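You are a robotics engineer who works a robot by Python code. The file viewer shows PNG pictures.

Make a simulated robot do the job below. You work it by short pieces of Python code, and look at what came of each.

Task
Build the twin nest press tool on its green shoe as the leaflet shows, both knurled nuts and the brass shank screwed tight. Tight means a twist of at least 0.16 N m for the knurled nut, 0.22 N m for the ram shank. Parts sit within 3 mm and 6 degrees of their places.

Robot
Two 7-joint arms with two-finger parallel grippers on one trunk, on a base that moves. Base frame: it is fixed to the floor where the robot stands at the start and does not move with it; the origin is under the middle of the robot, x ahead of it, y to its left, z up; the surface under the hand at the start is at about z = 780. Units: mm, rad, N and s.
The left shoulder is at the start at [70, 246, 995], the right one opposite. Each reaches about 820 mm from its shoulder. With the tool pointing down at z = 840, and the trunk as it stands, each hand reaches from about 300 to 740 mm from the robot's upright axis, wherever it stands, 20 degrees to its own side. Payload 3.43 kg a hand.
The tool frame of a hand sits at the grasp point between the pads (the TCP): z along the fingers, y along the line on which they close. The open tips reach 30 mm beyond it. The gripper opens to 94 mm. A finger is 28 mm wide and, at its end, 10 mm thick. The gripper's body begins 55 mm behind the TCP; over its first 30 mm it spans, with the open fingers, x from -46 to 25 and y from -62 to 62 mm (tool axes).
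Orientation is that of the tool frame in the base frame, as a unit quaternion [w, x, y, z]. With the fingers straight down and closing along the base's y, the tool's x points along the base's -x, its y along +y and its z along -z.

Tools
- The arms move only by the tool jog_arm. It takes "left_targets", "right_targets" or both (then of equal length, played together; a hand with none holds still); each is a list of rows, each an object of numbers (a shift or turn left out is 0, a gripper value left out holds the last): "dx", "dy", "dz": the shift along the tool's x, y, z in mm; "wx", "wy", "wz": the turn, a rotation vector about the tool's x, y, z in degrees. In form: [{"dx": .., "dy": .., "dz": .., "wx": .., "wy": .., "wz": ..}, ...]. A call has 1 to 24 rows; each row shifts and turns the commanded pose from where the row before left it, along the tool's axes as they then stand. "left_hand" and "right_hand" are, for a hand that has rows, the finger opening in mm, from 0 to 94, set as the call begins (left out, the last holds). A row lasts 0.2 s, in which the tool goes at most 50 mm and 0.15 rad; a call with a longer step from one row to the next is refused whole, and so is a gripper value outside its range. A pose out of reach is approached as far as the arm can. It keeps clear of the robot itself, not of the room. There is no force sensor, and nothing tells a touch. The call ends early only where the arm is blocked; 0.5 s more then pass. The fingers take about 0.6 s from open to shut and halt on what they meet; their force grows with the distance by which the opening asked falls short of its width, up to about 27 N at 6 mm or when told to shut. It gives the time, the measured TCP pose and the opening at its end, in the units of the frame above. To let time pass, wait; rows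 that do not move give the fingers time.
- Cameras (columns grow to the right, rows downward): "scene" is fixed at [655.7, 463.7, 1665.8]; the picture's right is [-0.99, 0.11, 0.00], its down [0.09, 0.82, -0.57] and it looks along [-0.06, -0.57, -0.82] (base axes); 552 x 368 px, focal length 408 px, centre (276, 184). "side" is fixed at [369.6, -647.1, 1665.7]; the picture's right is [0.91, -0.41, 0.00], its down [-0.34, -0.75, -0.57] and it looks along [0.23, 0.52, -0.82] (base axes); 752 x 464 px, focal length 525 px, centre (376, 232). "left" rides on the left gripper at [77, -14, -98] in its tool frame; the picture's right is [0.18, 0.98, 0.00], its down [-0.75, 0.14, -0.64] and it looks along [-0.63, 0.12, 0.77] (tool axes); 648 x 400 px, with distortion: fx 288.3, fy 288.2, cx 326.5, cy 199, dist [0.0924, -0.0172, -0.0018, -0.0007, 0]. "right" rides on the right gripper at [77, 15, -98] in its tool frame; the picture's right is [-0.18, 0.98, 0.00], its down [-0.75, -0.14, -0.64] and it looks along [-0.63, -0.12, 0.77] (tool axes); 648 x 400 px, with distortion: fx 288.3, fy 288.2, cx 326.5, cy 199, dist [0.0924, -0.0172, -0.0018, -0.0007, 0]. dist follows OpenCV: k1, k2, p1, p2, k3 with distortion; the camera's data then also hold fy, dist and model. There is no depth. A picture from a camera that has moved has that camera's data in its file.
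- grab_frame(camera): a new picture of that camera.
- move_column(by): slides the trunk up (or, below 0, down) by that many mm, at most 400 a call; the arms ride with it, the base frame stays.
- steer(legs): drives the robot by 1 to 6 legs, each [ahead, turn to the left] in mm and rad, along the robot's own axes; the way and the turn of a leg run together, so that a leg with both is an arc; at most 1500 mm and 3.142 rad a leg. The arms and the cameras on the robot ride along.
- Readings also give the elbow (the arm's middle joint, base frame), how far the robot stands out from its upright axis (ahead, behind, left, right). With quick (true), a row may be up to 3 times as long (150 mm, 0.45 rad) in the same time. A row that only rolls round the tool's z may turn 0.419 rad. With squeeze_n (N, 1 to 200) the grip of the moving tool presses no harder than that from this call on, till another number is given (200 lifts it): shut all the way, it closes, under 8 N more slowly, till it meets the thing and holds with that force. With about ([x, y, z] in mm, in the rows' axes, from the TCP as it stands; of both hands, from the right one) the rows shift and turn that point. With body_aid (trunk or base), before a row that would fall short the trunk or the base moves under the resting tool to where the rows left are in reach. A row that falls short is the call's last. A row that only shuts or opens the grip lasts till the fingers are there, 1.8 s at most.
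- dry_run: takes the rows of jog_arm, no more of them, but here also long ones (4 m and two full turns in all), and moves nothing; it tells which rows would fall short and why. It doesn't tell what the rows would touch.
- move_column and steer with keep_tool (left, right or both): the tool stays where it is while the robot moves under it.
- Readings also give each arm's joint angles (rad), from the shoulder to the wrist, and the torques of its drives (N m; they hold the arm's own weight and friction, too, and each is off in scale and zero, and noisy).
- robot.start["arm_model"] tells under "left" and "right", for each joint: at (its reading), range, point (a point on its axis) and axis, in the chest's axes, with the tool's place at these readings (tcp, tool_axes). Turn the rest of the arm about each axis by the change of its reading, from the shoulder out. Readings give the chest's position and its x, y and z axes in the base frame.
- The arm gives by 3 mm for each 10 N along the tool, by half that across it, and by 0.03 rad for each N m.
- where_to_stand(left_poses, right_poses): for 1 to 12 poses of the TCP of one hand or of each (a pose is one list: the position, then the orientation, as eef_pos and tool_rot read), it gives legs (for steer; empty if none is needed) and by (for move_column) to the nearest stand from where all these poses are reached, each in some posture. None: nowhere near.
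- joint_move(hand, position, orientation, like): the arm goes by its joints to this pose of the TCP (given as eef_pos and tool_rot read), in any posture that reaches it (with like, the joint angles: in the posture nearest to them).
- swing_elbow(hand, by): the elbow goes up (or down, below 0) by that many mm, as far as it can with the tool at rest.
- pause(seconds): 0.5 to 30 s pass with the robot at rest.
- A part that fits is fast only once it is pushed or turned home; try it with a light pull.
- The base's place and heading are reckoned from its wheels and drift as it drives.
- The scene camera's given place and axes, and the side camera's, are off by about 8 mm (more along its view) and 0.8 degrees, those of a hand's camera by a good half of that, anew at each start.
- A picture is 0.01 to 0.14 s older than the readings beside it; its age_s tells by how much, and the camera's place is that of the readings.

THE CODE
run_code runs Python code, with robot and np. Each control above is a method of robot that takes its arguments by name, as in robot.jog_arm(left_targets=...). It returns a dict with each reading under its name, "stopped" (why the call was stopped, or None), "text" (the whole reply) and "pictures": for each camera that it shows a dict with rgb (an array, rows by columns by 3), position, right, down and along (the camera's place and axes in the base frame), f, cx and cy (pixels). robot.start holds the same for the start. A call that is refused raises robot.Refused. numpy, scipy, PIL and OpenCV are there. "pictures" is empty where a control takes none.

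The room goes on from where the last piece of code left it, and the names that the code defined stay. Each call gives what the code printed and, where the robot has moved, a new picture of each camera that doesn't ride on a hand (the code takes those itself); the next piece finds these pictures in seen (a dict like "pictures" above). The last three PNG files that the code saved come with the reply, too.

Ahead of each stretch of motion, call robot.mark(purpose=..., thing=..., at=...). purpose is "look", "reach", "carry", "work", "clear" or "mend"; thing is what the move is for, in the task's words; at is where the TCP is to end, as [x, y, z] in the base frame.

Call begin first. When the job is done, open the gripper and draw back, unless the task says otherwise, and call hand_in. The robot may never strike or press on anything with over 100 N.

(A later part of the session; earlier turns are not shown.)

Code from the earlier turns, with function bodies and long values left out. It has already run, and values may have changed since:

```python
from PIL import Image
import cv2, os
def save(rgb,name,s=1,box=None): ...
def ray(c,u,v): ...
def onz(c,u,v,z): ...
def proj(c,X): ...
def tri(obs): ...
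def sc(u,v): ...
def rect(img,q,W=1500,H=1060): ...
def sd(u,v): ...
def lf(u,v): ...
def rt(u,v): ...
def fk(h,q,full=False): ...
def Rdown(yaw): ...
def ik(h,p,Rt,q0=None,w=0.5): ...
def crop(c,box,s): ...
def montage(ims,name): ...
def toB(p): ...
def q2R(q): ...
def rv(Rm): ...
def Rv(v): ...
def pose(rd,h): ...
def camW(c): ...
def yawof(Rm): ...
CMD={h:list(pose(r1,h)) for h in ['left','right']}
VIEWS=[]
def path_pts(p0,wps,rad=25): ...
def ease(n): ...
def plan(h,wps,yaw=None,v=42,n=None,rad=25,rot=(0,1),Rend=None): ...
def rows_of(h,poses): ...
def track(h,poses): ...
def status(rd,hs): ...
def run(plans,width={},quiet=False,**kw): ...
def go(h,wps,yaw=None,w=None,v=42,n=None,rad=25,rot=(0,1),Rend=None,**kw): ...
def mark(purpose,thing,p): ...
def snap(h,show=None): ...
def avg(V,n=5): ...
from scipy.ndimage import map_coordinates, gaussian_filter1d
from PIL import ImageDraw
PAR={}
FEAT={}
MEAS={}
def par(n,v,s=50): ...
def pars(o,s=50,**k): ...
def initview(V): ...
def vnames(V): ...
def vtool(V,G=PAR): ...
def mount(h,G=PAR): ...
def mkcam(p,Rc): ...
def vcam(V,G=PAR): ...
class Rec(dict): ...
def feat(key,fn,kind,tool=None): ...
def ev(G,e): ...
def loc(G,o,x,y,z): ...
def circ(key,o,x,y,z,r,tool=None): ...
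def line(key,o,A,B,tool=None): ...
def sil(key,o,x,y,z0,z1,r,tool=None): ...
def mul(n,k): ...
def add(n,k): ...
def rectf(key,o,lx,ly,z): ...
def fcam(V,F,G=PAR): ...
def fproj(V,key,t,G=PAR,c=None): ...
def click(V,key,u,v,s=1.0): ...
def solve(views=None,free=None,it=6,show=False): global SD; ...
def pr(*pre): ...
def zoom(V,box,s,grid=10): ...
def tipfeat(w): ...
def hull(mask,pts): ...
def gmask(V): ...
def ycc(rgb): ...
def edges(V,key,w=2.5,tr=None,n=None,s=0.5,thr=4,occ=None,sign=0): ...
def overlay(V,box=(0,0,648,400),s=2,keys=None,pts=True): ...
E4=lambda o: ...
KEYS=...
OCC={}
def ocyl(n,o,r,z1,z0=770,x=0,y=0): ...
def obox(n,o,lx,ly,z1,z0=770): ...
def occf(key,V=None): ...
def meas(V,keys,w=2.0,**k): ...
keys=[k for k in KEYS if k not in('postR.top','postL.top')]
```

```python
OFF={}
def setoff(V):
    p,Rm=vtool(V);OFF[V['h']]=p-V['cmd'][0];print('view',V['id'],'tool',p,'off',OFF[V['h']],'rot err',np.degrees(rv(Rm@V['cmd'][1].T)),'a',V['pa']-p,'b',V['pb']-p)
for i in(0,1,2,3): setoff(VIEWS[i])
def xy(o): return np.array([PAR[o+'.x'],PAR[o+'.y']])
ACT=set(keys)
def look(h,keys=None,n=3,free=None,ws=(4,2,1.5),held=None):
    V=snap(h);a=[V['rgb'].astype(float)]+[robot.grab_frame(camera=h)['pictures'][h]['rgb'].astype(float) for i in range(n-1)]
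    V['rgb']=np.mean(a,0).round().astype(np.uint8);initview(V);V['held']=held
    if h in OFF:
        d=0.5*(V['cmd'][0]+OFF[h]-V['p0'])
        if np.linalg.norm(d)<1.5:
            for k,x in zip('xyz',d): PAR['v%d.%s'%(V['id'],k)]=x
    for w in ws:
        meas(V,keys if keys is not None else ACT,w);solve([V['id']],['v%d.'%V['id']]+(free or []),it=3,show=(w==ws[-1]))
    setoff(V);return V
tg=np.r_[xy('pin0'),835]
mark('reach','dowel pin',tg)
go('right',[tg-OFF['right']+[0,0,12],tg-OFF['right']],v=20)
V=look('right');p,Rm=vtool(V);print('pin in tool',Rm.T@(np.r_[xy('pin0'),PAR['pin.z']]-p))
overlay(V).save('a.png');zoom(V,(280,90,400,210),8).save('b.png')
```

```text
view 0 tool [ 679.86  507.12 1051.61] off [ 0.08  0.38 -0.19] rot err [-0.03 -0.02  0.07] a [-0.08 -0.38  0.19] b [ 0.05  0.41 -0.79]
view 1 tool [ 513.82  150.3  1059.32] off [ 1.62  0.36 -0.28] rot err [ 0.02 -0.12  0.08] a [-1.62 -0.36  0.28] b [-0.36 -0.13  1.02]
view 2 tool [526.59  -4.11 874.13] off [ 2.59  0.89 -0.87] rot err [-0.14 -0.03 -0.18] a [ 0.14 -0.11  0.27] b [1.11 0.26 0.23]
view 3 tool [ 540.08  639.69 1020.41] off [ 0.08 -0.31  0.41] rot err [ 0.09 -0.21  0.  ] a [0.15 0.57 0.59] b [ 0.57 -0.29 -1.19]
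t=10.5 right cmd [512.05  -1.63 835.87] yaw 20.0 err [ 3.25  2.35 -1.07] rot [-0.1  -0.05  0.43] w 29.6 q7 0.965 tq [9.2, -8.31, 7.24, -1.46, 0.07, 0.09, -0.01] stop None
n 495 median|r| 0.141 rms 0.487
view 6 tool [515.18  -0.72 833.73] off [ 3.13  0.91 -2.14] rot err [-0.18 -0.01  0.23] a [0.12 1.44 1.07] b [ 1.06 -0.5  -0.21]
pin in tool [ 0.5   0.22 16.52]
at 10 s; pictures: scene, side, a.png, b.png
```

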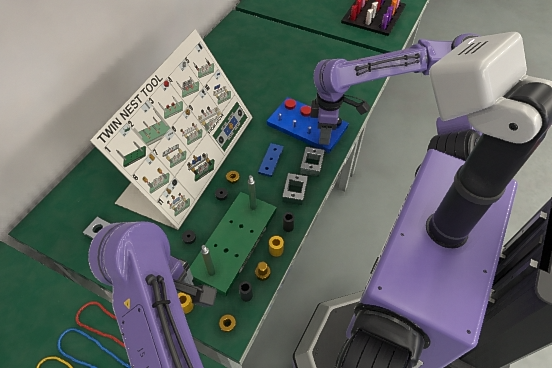

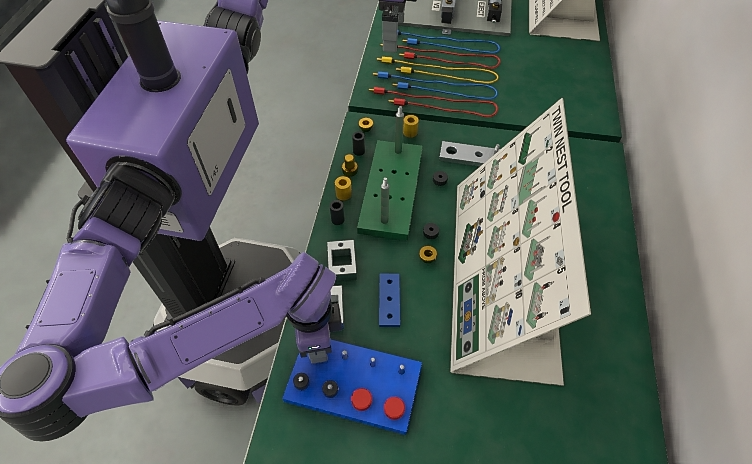

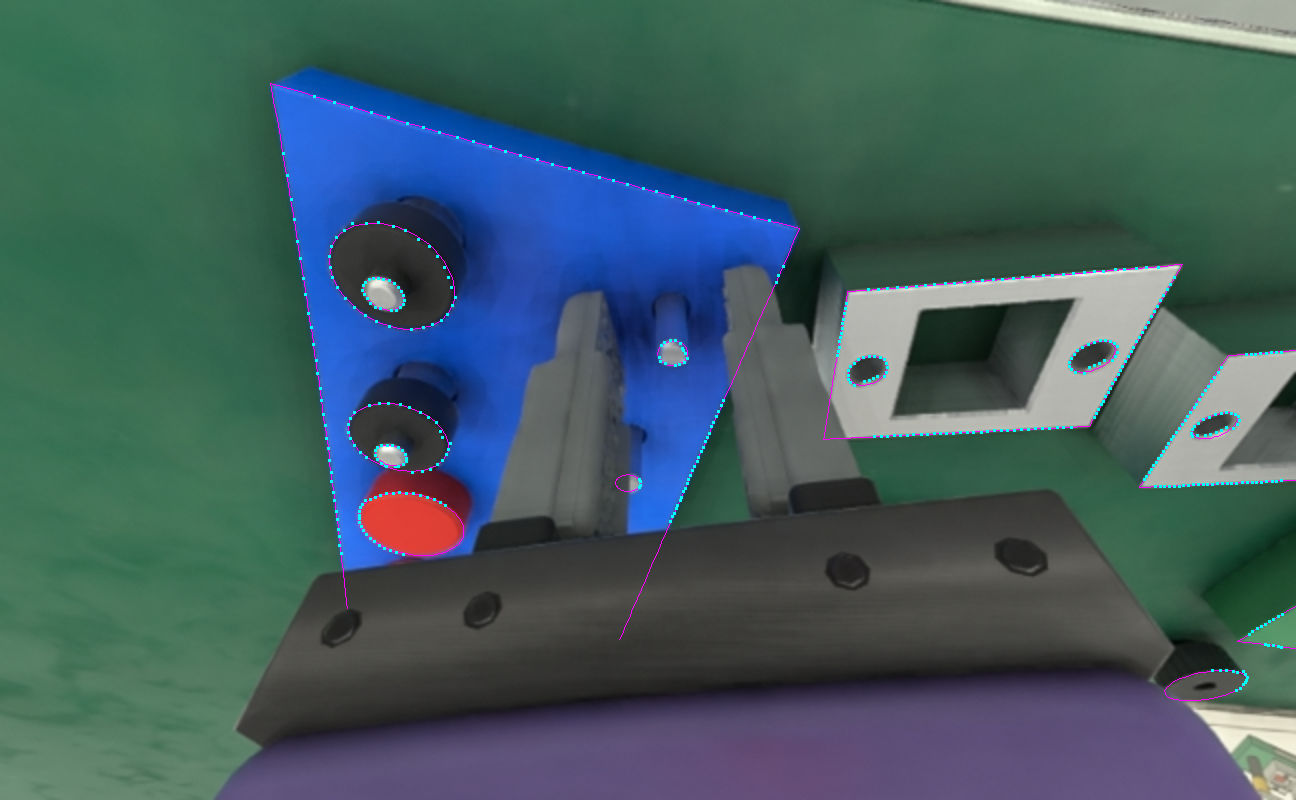

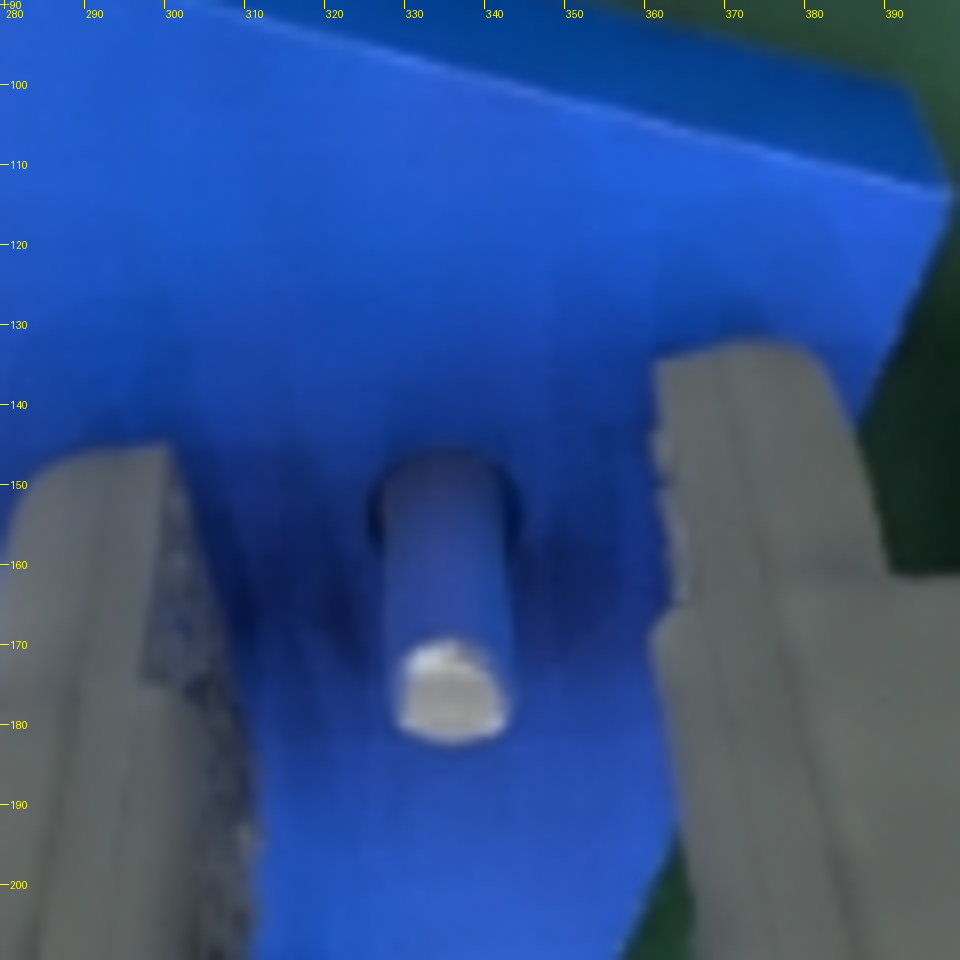

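```python
solve(show=True,it=3);pr('he','pin','rack')
def grip(h,w,**k): return run({h:[tuple(CMD[h])]},{h:w},**k)
grip('right',0)
ACT.discard('pin0')
V=look('right');p,Rm=vtool(V);print('pin in tool',Rm.T@(np.r_[xy('pin0'),PAR['pin.z']]-p))
zoom(V,(280,90,400,210),8).save('b.png')
```

```text
n 3792 median|r| 0.115 rms 0.366
heleft.x=2.80(0.43) heleft.y=-1.87(0.24) heleft.z=1.66(0.70) heleft.u=-0.21(0.07) heleft.v=-0.13(0.07) heleft.w=0.03(0.08) heright.x=7.08(0.45) heright.y=-4.59(0.18) heright.z=-3.84(0.73) heright.u=-0.18(0.05) heright.v=0.06(0.07) heright.w=-0.12(0.07)
pin.z=817.43(0.86) pin.r=3.76(0.05) pin0.x=514.81(0.59) pin0.y=-0.51(0.38) pin1.x=564.47(0.63) pin1.y=-4.64(0.39) pin2.x=614.52(1.22) pin2.y=-7.93(0.54) pin3.x=662.32 pin3.y=-12.98
rack.x=586.63(0.61) rack.y=-41.49(0.42) rack.yaw=-4.66(0.07) rack.lx=210.15(0.41) rack.ly=120.10(0.22) rack.z=796.23(0.83)
t=11.0 right cmd [512.05  -1.63 835.87] yaw 20.0 err [ 3.28  2.49 -1.07] rot [-0.1  -0.05  0.43] w 6.4 q7 0.965 tq [9.66, -8.36, 7.19, -0.98, 0.13, 0.02, 0.06] stop None
n 469 median|r| 0.116 rms 0.417
view 7 tool [515.41  -0.38 833.89] off [ 3.37  1.25 -1.98] rot err [-0.16 -0.03  0.3 ] a [-0.09  1.23  0.91] b [ 0.7  -0.66 -0.28]
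pin in tool [ 0.61  0.13 16.46]
at 11 s; pictures: scene, side, b.png
```

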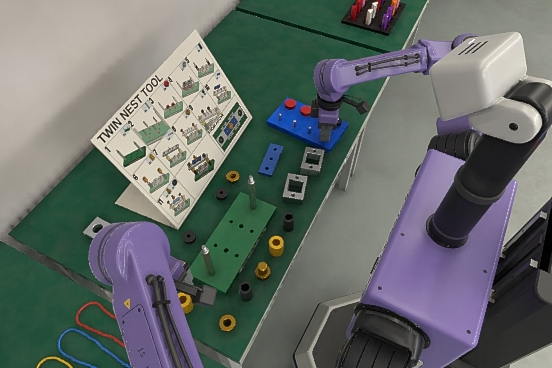

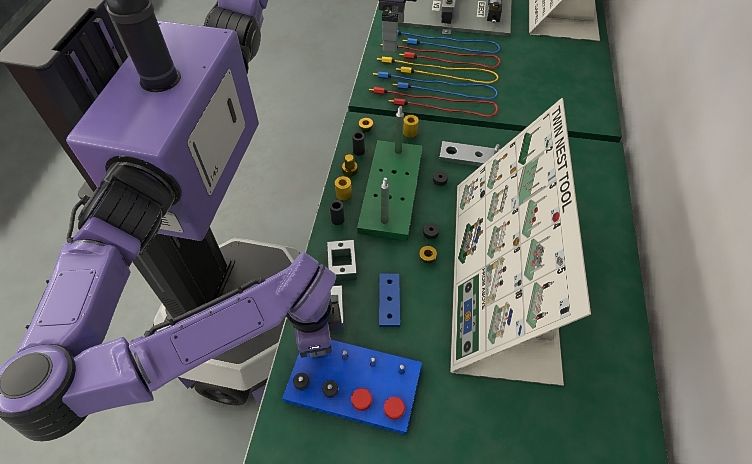

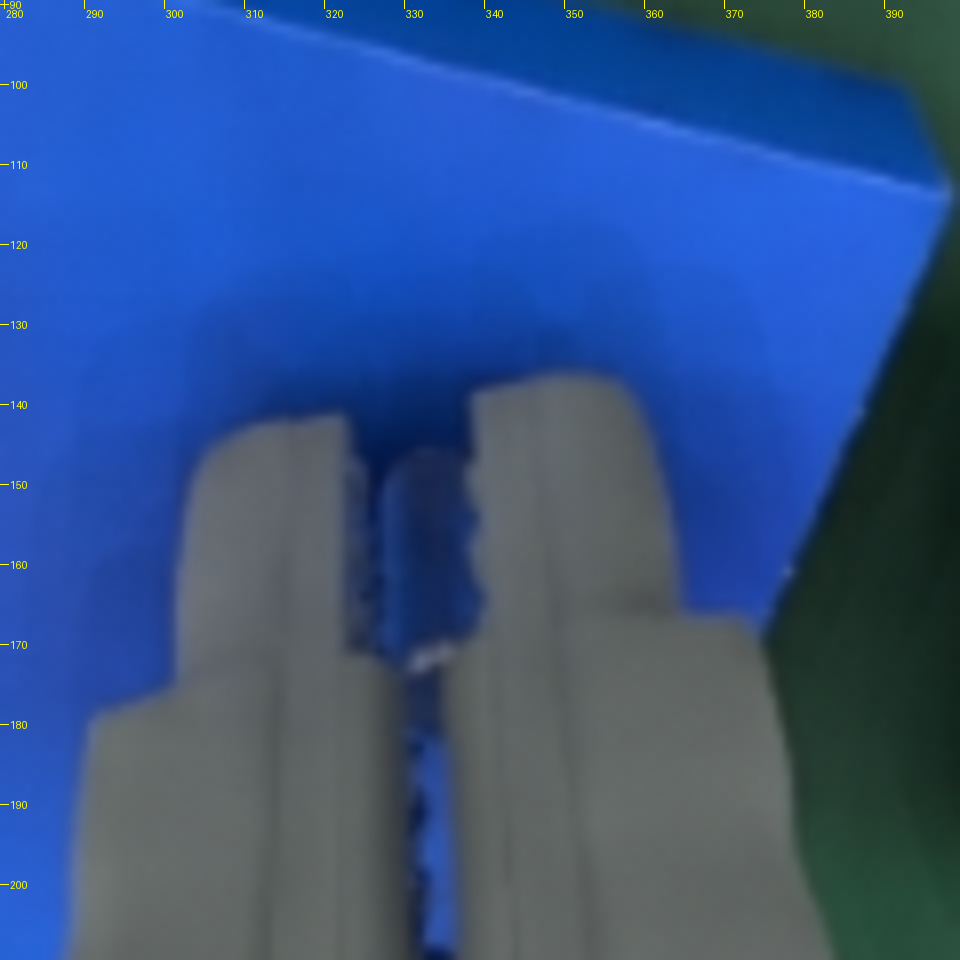

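```python
def ctr(key): return FEAT[key+'@']['fn'](PAR,np.zeros(1),None)[0]
GR=Rm.T@(np.r_[xy('pin0'),PAR['pin.z']]-p);del OCC['pin0']
p0=CMD['right'][0];h=ctr('hLn');tg=np.r_[h[:2],866];o=np.array([2.3,0.8,-1])
mark('carry','dowel pin',tg)
go('right',[p0+[0,0,75],[515,290,910],np.r_[h[:2],905]-o,tg-o],rad=40)
V=look('right');p,Rm=vtool(V);print('hole in tool',Rm.T@(h-p),GR)
overlay(V).save('a.png');zoom(V,(280,80,400,200),8).save('b.png')
```

```text
t=14.8 right cmd [549.65 425.94 867.  ] yaw 20.0 err [ 2.45  1.12 -0.2 ] rot [-0.2  -0.1   0.43] w 6.4 q7 1.353 tq [14.26, 5.23, 5.8, -5.19, -0.04, 0.07, -0.01] stop None
n 513 median|r| 0.233 rms 0.556
view 8 tool [551.4  426.65 865.34] off [ 1.75  0.72 -1.66] rot err [-0.17 -0.13  0.31] a [0.7  0.41 1.46] b [ 0.9  -0.31  0.45]
hole in tool [-0.47  0.12 65.21] [ 0.61  0.13 16.46]
at 15 s; pictures: scene, side, a.png, b.png
```

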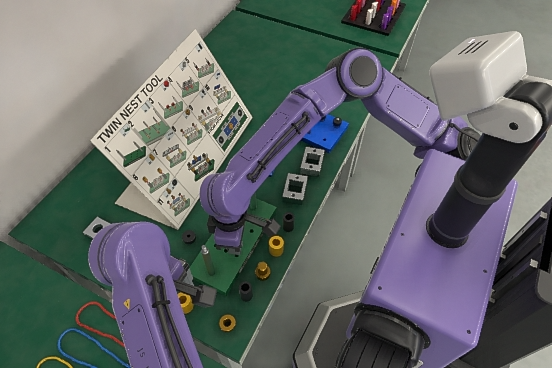

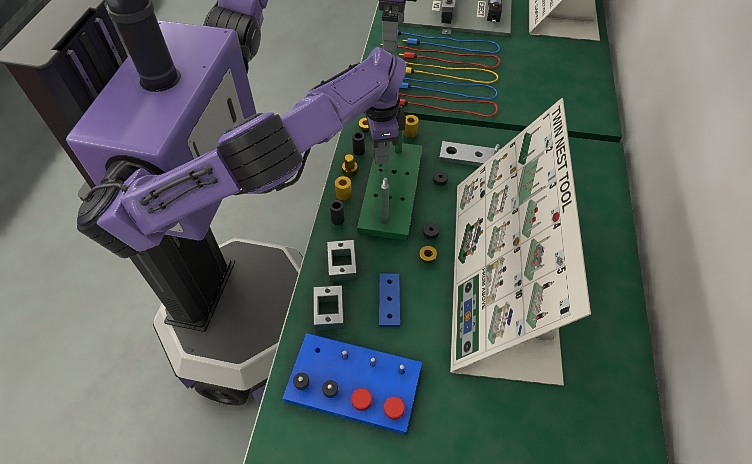

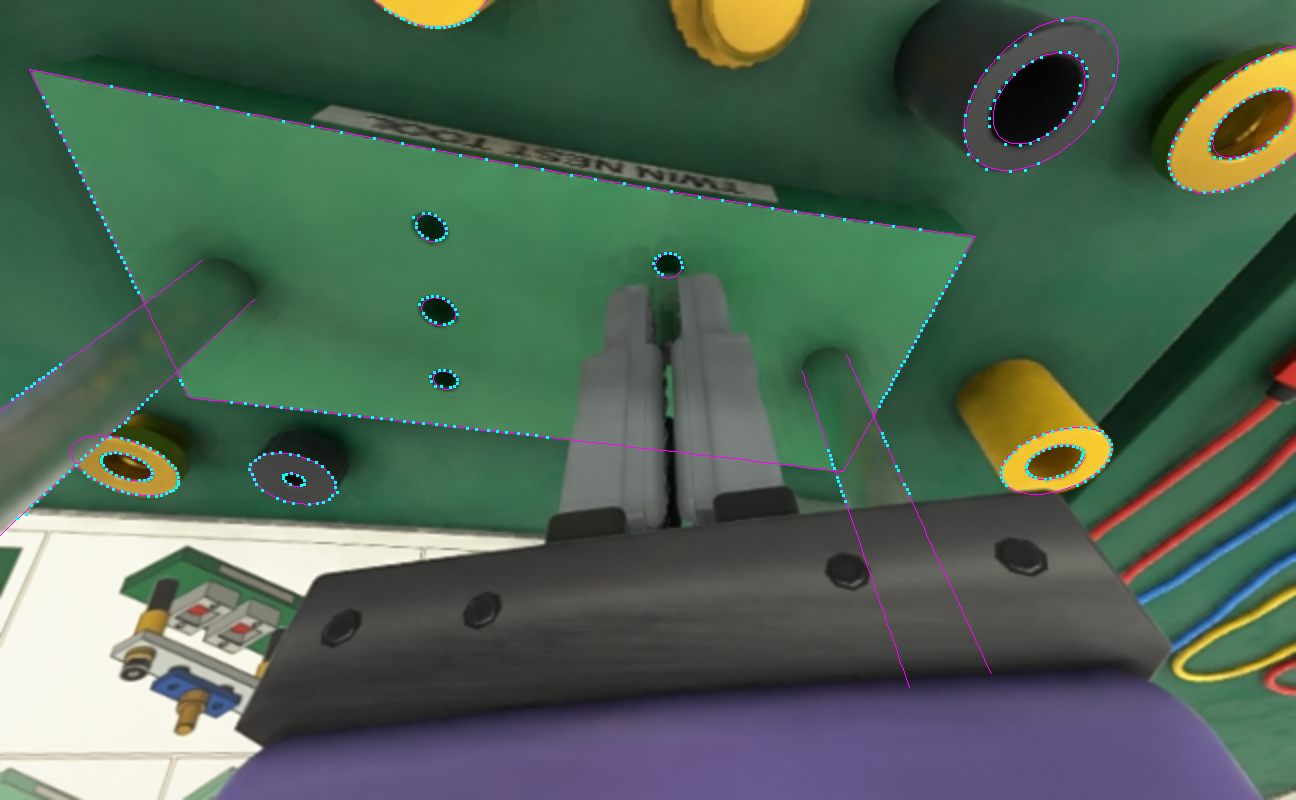

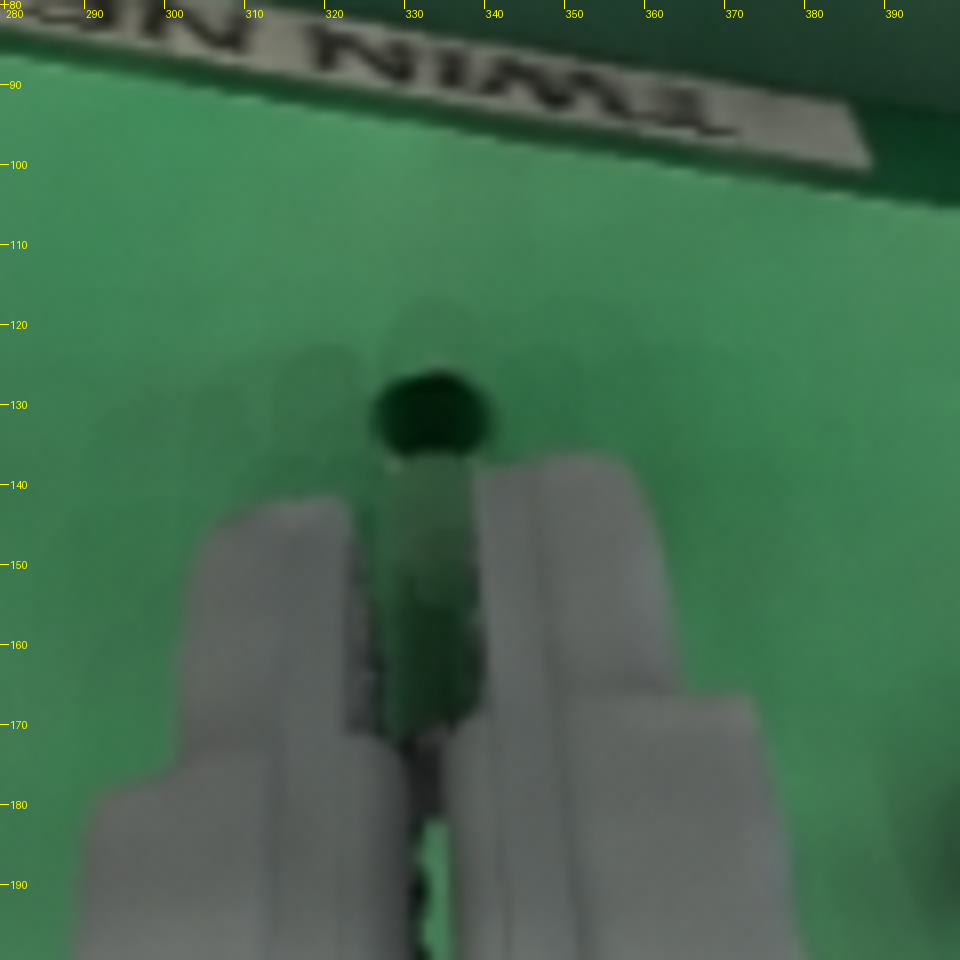

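```python
solve(show=True,it=4);meas(V,ACT,1.5);solve(show=True,it=3);pr('he','shoe','pin','slv','yel','bush','nut')
def intool(V,X):
    p,Rm=vtool(V);return Rm.T@(np.array(X)-p)
GR=intool(VIEWS[7],np.r_[xy('pin0'),PAR['pin.z']]);h=ctr('hLn');setoff(V)
print('grip',GR,'hole',intool(V,h))
cT=mkcam(*mount('right'))
def tcirc(c,r,n=60): a=np.linspace(0,2*np.pi,n);return np.array(c)+r*np.c_[np.cos(a),np.sin(a),0*a]
for z in(48,50,52,54,56): q=proj(cT,tcirc([GR[0],GR[1],z],4));print(z,q[:,1].min(),q[:,0].min(),q[:,0].max())
```

```text
n 4774 median|r| 0.123 rms 0.386
n 4785 median|r| 0.124 rms 0.388
heleft.x=2.78(0.43) heleft.y=-1.87(0.22) heleft.z=1.69(0.69) heleft.u=-0.22(0.06) heleft.v=-0.12(0.07) heleft.w=0.04(0.07) heright.x=7.08(0.44) heright.y=-4.60(0.15) heright.z=-3.78(0.72) heright.u=-0.20(0.04) heright.v=0.04(0.05) heright.w=-0.11(0.06)
shoe.x=581.55(0.50) shoe.y=391.02(0.30) shoe.yaw=0.60(0.05) shoe.lx=103.82(0.12) shoe.ly=249.32(0.24) shoe.z=800.42(0.78) shoe.dx=29.20(0.08) shoe.dy=35.98(0.06) shoe.r=4.18(0.05) shoe.rm=5.32(0.07) shoe.py=97.91(0.11) shoe.pz=928.48(1.64) shoe.sz=910.38(0.77) shoe.pr=7.99(0.03) shoe.tr=4.00
pin.z=817.52(0.83) pin.r=3.77(0.05) pin0.x=514.94(0.55) pin0.y=-0.31(0.33) pin1.x=564.59(0.59) pin1.y=-4.44(0.34) pin2.x=614.59(1.19) pin2.y=-7.72(0.50) pin3.x=662.32 pin3.y=-12.98
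slv.z=828.66(0.85) slv.r=13.92(0.06) slv.rh=8.46(0.06) slvR.x=483.71(0.55) slvR.y=293.48(0.32) slvL.x=488.91(0.53) slvL.y=493.16(0.40)
yel.z=818.54(0.79) yel.r=17.08(0.05) yel.rh=8.75(0.07) yelR.x=481.58(0.50) yelR.y=362.63(0.30) yelL.x=596.60(0.57) yelL.y=574.99(0.41)
bush.z=798.35(0.80) bush.r=17.08(0.06) bush.rh=8.27(0.05) bushR.x=679.51(0.55) bushR.y=231.74(0.32) bushL.x=491.21(0.55) bushL.y=568.67(0.44)
nut.z=797.35(0.79) nut.r=15.86(0.06) nut.rh=4.07(0.08) nutL.x=681.90(0.56) nutL.y=434.42(0.35) nutR.x=678.88(0.53) nutR.y=290.82(0.32)
view 8 tool [551.6  426.52 865.71] off [ 1.96  0.59 -1.29] rot err [-0.14 -0.03  0.35] a [0.5  0.53 1.09] b [ 0.7  -0.19  0.07]
grip [ 0.63  0.15 16.44] hole [-0.43  0.19 65.29]
48 138.5038265894261 327.3358099416172 341.0590462907189
50 136.82718702844883 327.31561514003255 340.91806991265037
52 135.17978828801603 327.2957637734634 340.779622600136
54 133.56084781191976 327.27624683323097 340.64363429110415
56 131.96961172855723 327.25705563558313 340.5100375756545
at 15 s; pictures: none, as the robot has not moved
```

```python
def delta(V,g,X):
    p,Rm=vtool(V);return np.array(X)-(p+Rm@np.array(g))
TIP=np.array([GR[0],GR[1],52.0])
d=delta(V,TIP,h+[0,0,2]);print(d)
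mark('carry','dowel pin',np.r_[h[:2],838])
go('right',[CMD['right'][0]+d],n=2)
V=look('right');print('to hole',delta(V,TIP,h))
zoom(V,(300,110,370,190),10).save('b.png')
```

```text
[  0.98   0.37 -11.29]
t=15.8 right cmd [550.63 426.3  855.71] yaw 20.0 err [ 2.03  1.01 -0.31] rot [-0.26 -0.    0.43] w 6.4 q7 1.346 tq [14.45, 4.33, 6.01, -5.06, -0.02, 0.13, 0.0] stop None
n 497 median|r| 0.205 rms 0.469
view 9 tool [552.08 426.85 855.08] off [ 1.45  0.54 -0.63] rot err [-0.16 -0.01  0.34] a [0.58 0.47 0.32] b [ 1.29 -0.04 -0.12]
to hole [ 0.52  0.07 -2.66]
at 16 s; pictures: scene, side, b.png
```

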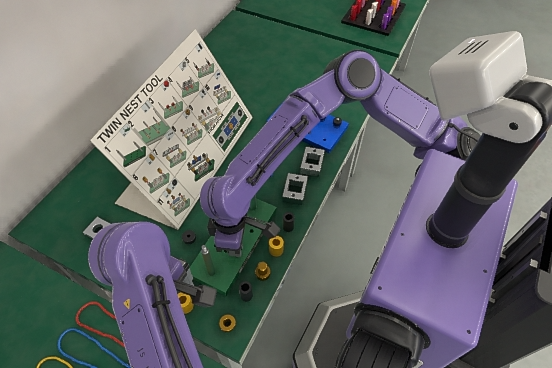

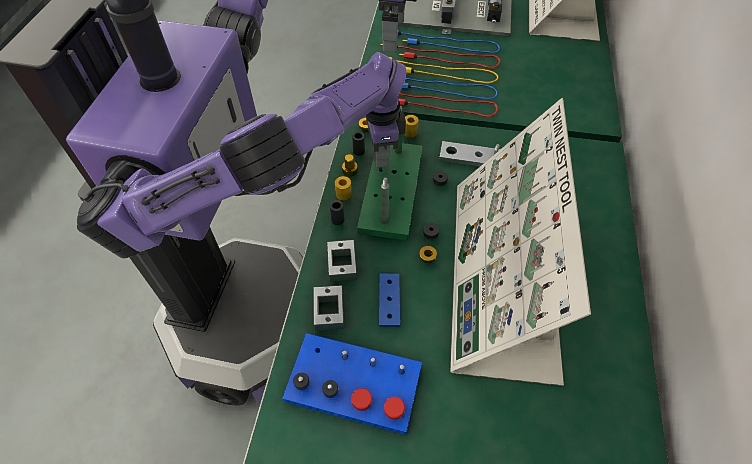

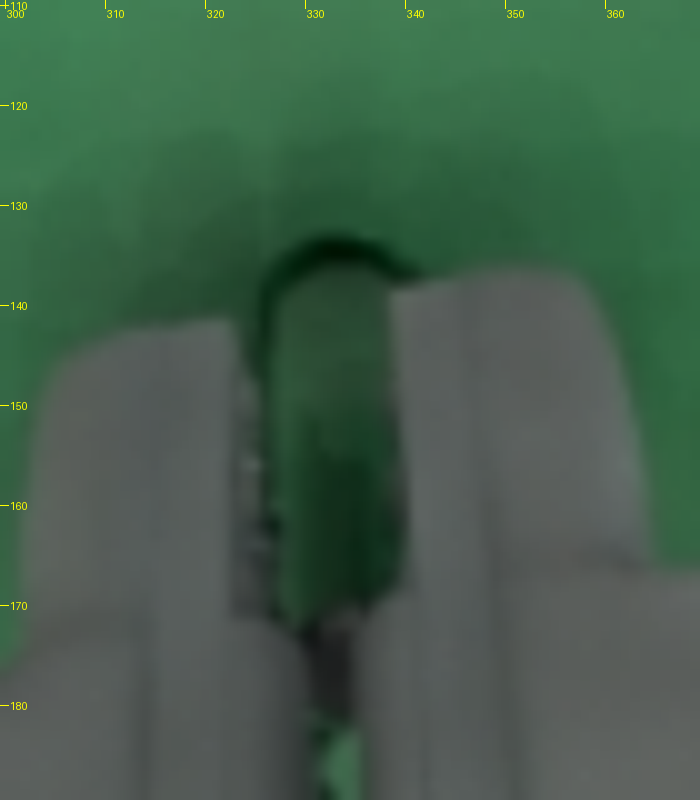

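```python
d=delta(V,TIP,h);c=CMD['right'][0]
mark('work','dowel pin',np.r_[h[:2],838])
go('right',[c+[d[0],d[1],-1.5],c+d+[0,0,-10]],n=4,rad=1)
ACT.discard('hLn')
V=look('right');print('to hole',delta(V,TIP,h))
zoom(V,(300,110,370,190),10).save('b.png')
```

```text
t=16.9 right cmd [551.15 426.37 843.05] yaw 20.0 err [2.25 0.73 1.45] rot [-0.05 -0.15  0.43] w 6.4 q7 1.34 tq [13.93, 3.7, 5.52, -4.23, 0.23, -0.11, -0.01] stop None
n 474 median|r| 0.191 rms 0.49
view 10 tool [552.64 426.69 844.14] off [1.49 0.32 1.09] rot err [-0.03 -0.15  0.35] a [0.76 0.41 0.36] b [0.83 1.15 0.27]
to hole [-0.17  0.1   8.28]
at 17 s; pictures: scene, side, b.png
```

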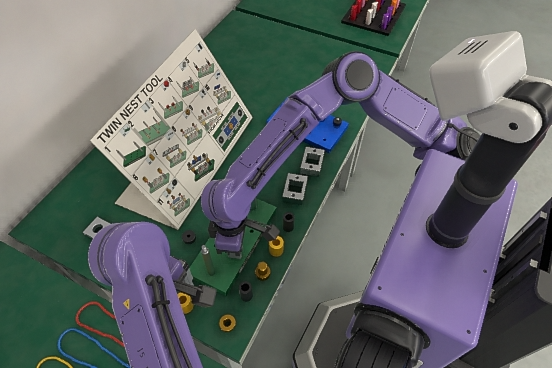

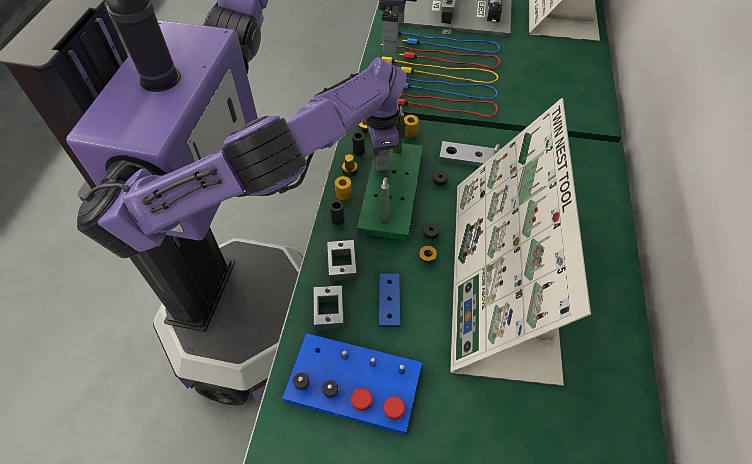

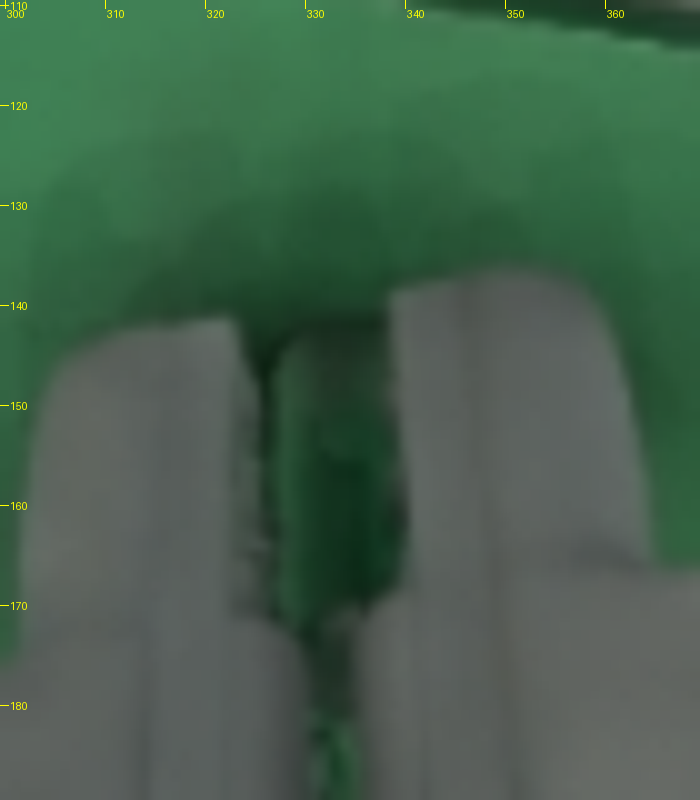

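```python
go('right',[CMD['right'][0]+[0,0,-8]],n=3)
V=look('right');print('to hole',delta(V,TIP,h))
zoom(V,(300,110,370,190),10).save('b.png')
```

```text
t=17.8 right cmd [551.15 426.37 835.05] yaw 20.0 err [2.56 0.81 0.75] rot [-0.26 -0.    0.43] w 6.4 q7 1.353 tq [14.68, 4.69, 6.19, -4.99, -0.03, 0.15, 0.05] stop None
n 437 median|r| 0.21 rms 0.509
view 11 tool [553.08 426.72 836.24] off [1.92 0.35 1.19] rot err [-0.17 -0.01  0.35] a [ 0.63  0.46 -0.44] b [ 1.2  -0.61  0.82]
to hole [-0.47  0.2  16.18]
at 18 s; pictures: scene, side, b.png
```

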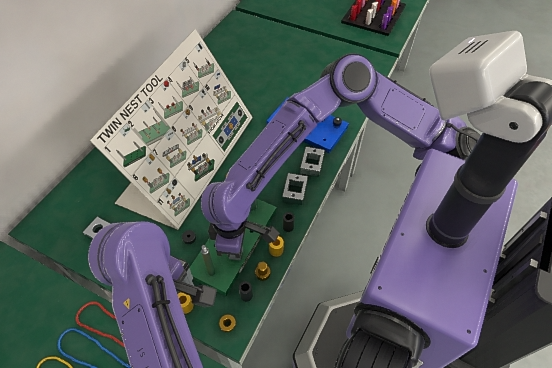

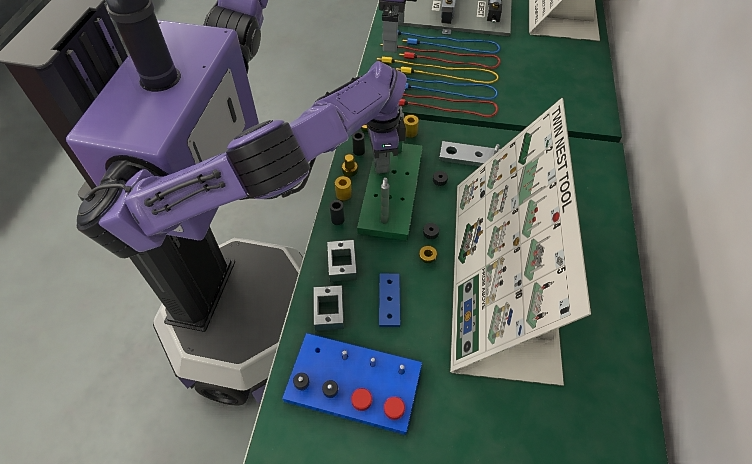

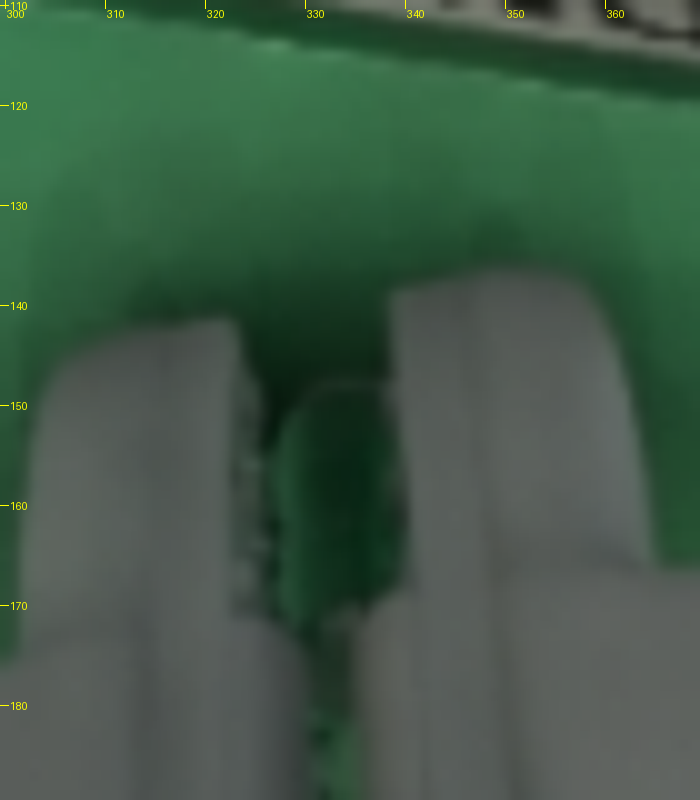

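```python
go('right',[CMD['right'][0]+[-0.3,0.1,-5]],n=2)
V=look('right');print('to hole',delta(V,TIP,h))
zoom(V,(300,110,370,190),10).save('b.png')
```

```text
t=18.5 right cmd [550.85 426.47 830.05] yaw 20.0 err [1.77 1.78 6.45] rot [ 0.   -0.26  0.21] w 6.4 q7 1.353 tq [10.17, 0.55, 2.99, -1.52, 0.43, 0.26, -0.01] stop None
n 435 median|r| 0.216 rms 0.52
view 12 tool [552.52 426.7  835.97] off [1.66 0.23 5.92] rot err [ 0.03 -0.32  0.26] a [0.1  1.55 0.53] b [ 0.88 -0.22  0.81]
to hole [-0.19  0.04 16.45]
at 18 s; pictures: scene, side, b.png
```

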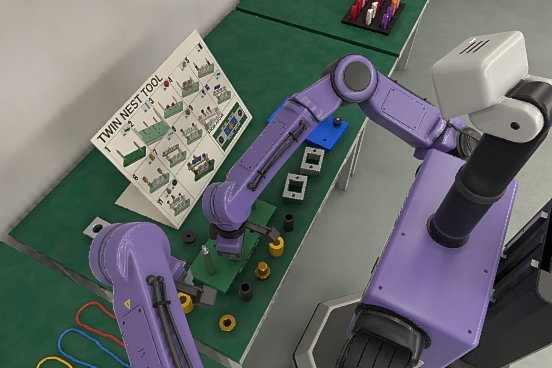

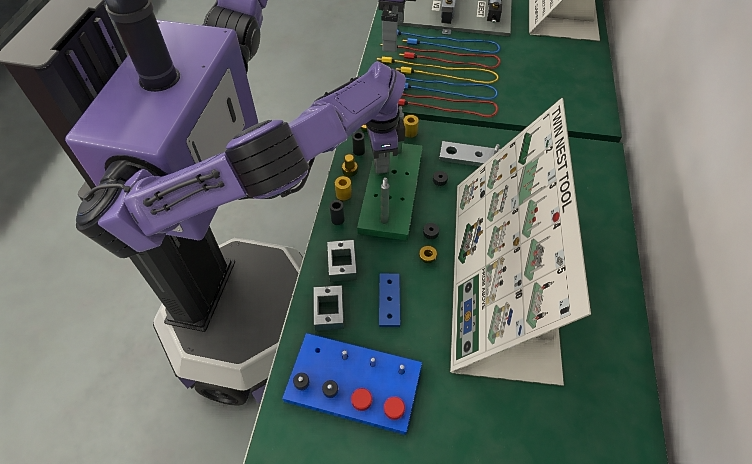

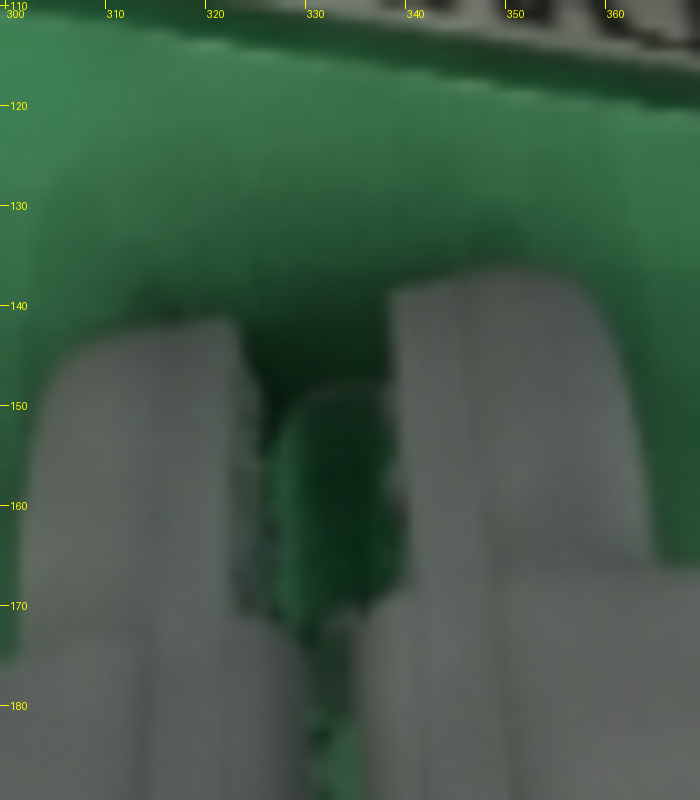

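```python
go('right',[CMD['right'][0]+[0,0,-4]],n=1)
V=look('right');print('to hole',delta(V,TIP,h))
a=zoom(V,(310,130,360,190),10)
go('right',[CMD['right'][0]+[0,0,12.0]],n=2)
V=look('right');print('to hole',delta(V,TIP,h))
montage([a,zoom(V,(310,130,360,190),10)],'b.png')
```

```text
t=19.0 right cmd [550.85 426.47 826.05] yaw 20.0 err [1.36 0.42 7.25] rot [ 0.   -0.26  0.21] w 6.7 q7 1.351 tq [9.17, 0.48, 2.69, -1.3, 0.29, 0.33, 0.02] stop None
n 427 median|r| 0.231 rms 0.557
view 13 tool [552.16 426.61 833.33] off [1.3  0.14 7.27] rot err [ 0.02 -0.28  0.24] a [ 0.06  0.28 -0.03] b [1.46 0.22 0.49]
to hole [ 0.2   0.14 19.1 ]
t=19.8 right cmd [550.85 426.47 838.05] yaw 20.0 err [ 0.33  1.41 -0.15] rot [-0.05 -0.15  0.43] w 6.6 q7 1.349 tq [15.12, 4.23, 6.41, -4.02, 0.45, -0.06, 0.05] stop None
n 445 median|r| 0.224 rms 0.523
view 14 tool [552.15 426.72 837.62] off [ 1.3   0.25 -0.44] rot err [-0.09 -0.17  0.35] a [-0.97  1.17  0.28] b [ 0.12 -0.58  0.64]
to hole [ 0.31  0.13 14.81]
at 20 s; pictures: scene, side, b.png
```

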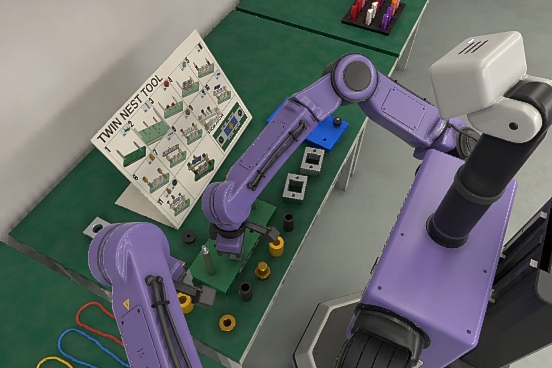

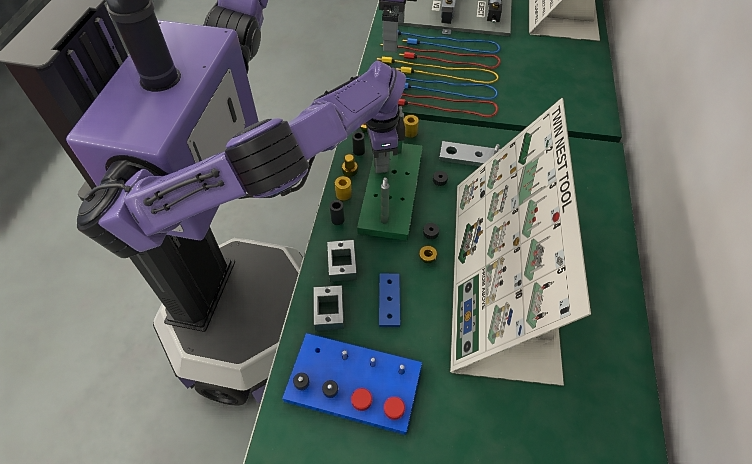

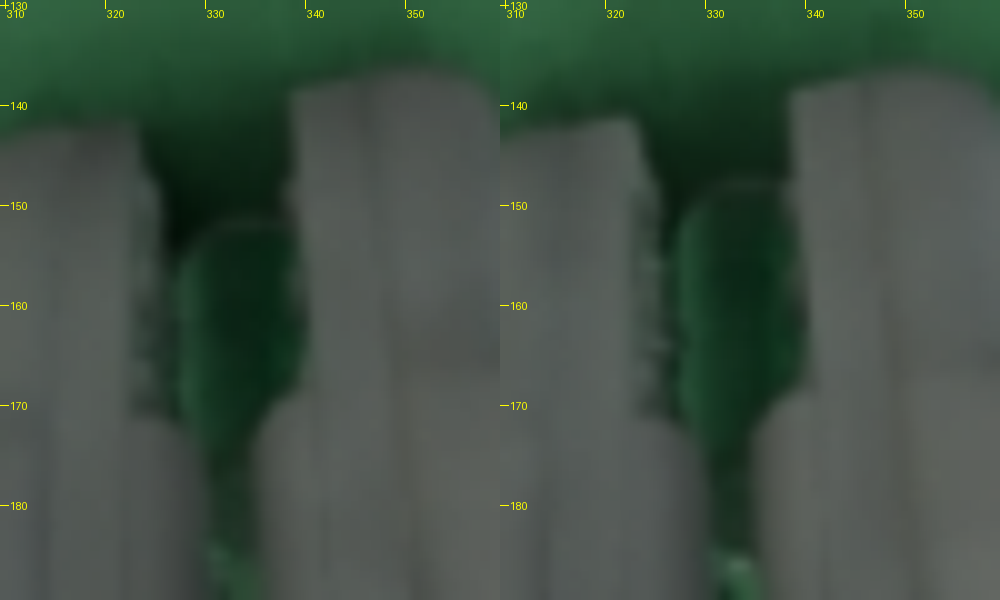

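```python
go('right',[CMD['right'][0]+[0.1,0,-5.5]],n=1)
par('dow.z',820.4,3);par('dow.r',3.77,.2)
def seated(hk):
    o='d'+hk[1:];c=ctr(hk);pars(o,0.5,x=c[0],y=c[1]);circ(o,o,0,0,'dow.z','dow.r');ocyl(o,o,4,'dow.z');ACT.discard(hk);ACT.add(o)
seated('hLn')
ORACK=np.array([3.0,1.0,-1.8]);OSHOE=np.array([1.7,0.6,-0.8])
def release(h,w,n=1): return run({h:[tuple(CMD[h])]*n},{h:w},quiet=True)
def to_rack(o,z,yaw,w,thing,via):
    tg=np.r_[xy(o),z];mark('reach',thing,tg);c=CMD['right'][0]
    go('right',[np.r_[c[:2],905]]+via+[np.r_[tg[:2],890]-ORACK,tg-ORACK],yaw=yaw,w=w,rad=35,rot=(0.3,0.85))
mark('clear','dowel pin',np.r_[h[:2],905])
release('right',24)
to_rack('pin1',834,-20,28,'dowel pin',[[515,290,910]])
V=look('right',free=['pin1.','pin2.','pin3.']);print('pin in tool',intool(V,np.r_[xy('pin1'),PAR['pin.z']]))
overlay(V).save('a.png')
```

```text
t=20.4 right cmd [550.95 426.47 832.55] yaw 20.0 err [1.68 0.34 0.95] rot [-0.26 -0.    0.55] w 6.6 q7 1.346 tq [14.59, 4.32, 6.09, -4.77, 0.0, 0.12, 0.03] stop None
t=24.6 right cmd [561.59  -5.44 835.8 ] yaw -20.0 err [ 2.9   0.58 -2.4 ] rot [ 0.14 -0.21  0.2 ] w 27.7 q7 1.468 tq [11.38, -8.35, 7.33, -2.13, -0.03, 0.14, 0.07] stop None
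n 392 median|r| 0.189 rms 0.549
view 15 tool [564.54  -4.55 832.86] off [ 2.96  0.89 -2.94] rot err [ 0.14 -0.07  0.22] a [-0.06 -0.31  0.54] b [0.2  0.23 0.62]
pin in tool [-0.01  0.24 15.34]
at 25 s; pictures: scene, side, a.png
```

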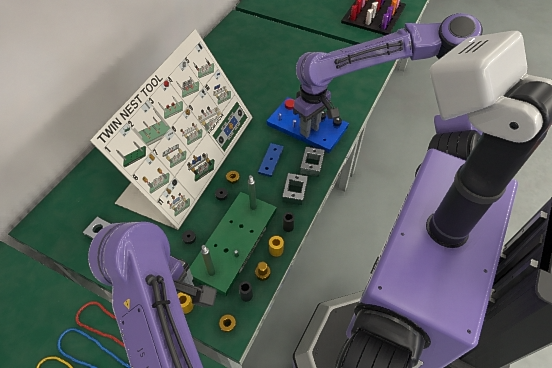

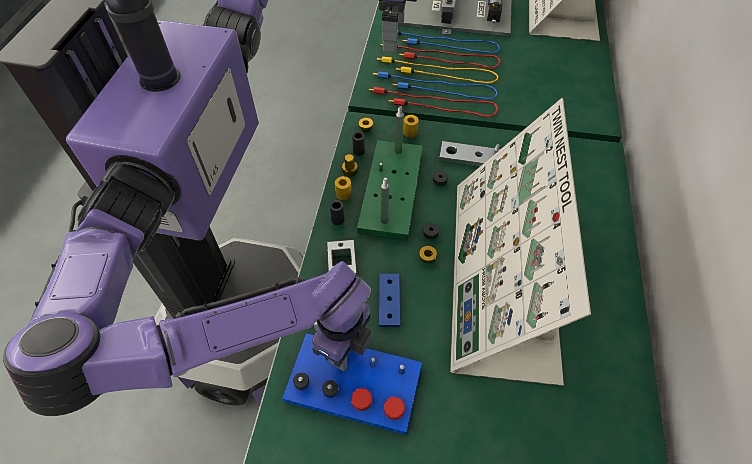

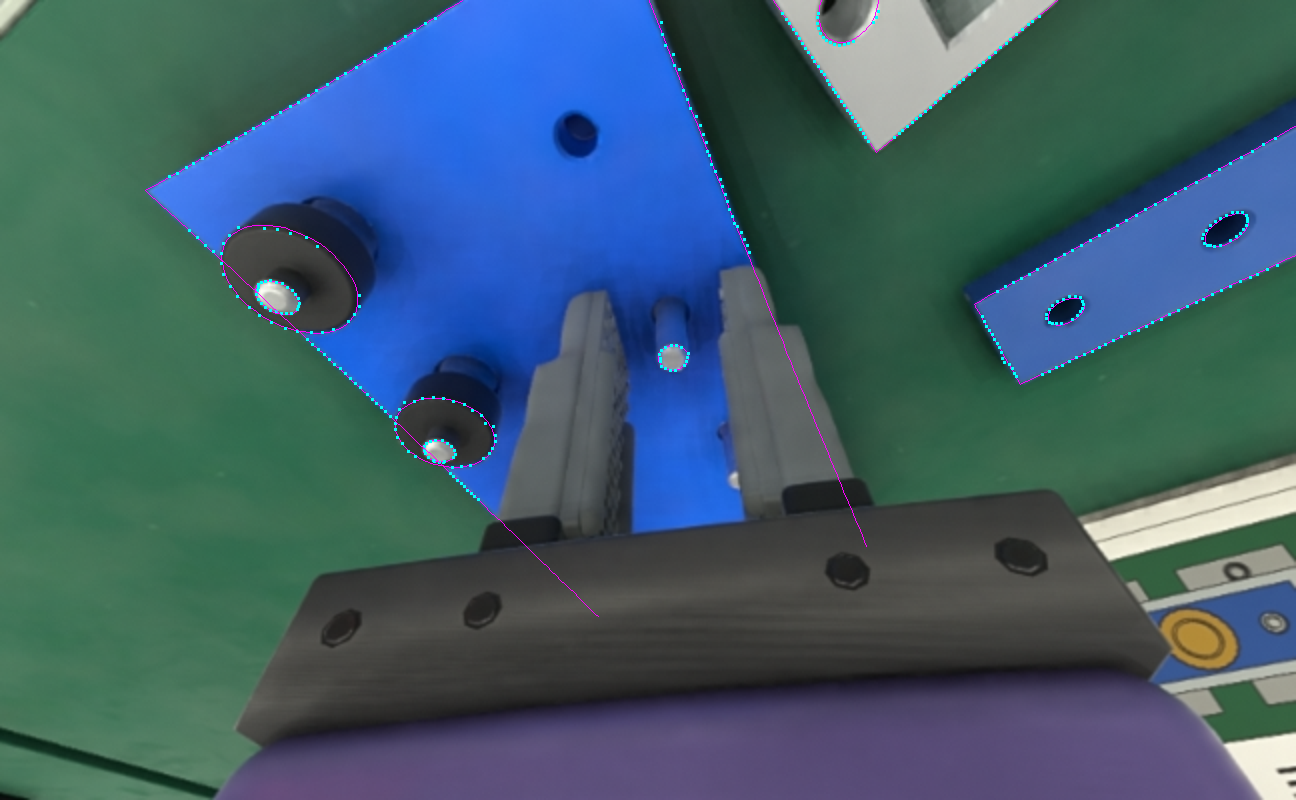

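```python
def take_pin(o,hk,via,zc=905):
    global TIP,h
    grip('right',0,quiet=True);ACT.discard(o);V=look('right',n=2,ws=(2,1.5))
    g=intool(V,np.r_[xy(o),PAR['pin.z']]);print('grip',g,'w',V['rd']['right_width']);TIP=np.array([g[0],0.15,g[2]+35.6]);del OCC[o]
    h=ctr(hk);tg=h+[0,0,4]-CMD['right'][1]@TIP;c=CMD['right'][0];mark('carry','dowel pin',tg)
    go('right',[np.r_[c[:2],zc]]+via+[np.r_[tg[:2],zc]-OSHOE,tg-OSHOE],rad=35)
    V=look('right');print('to hole',delta(V,TIP,h));return V
V=take_pin('pin1','hLf',[[640,290,910]])
overlay(V).save('a.png');zoom(V,(300,110,370,190),10).save('b.png')
```

```text
n 388 median|r| 0.165 rms 0.543
view 16 tool [564.65  -4.42 832.69] off [ 3.06  1.02 -3.11] rot err [ 0.12 -0.06  0.23] a [-0.14 -0.3   0.51] b [0.17 0.15 0.59]
grip [ 0.04  0.09 15.16] w 6.5
t=28.6 right cmd [608.65 426.55 855.99] yaw -20.0 err [-0.15 -1.64 -0.89] rot [ 0.13 -0.1   0.35] w 6.5 q7 1.84 tq [16.33, 5.5, 4.75, -5.92, -0.04, 0.16, 0.01] stop None
n 580 median|r| 0.218 rms 0.46
view 17 tool [608.86 424.65 854.69] off [ 0.21 -1.9  -1.3 ] rot err [ 0.04 -0.08  0.27] a [-0.36  0.26  0.41] b [ 0.48 -0.81  1.1 ]
to hole [ 1.43  2.46 -3.5 ]
at 29 s; pictures: scene, side, a.png, b.png
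```

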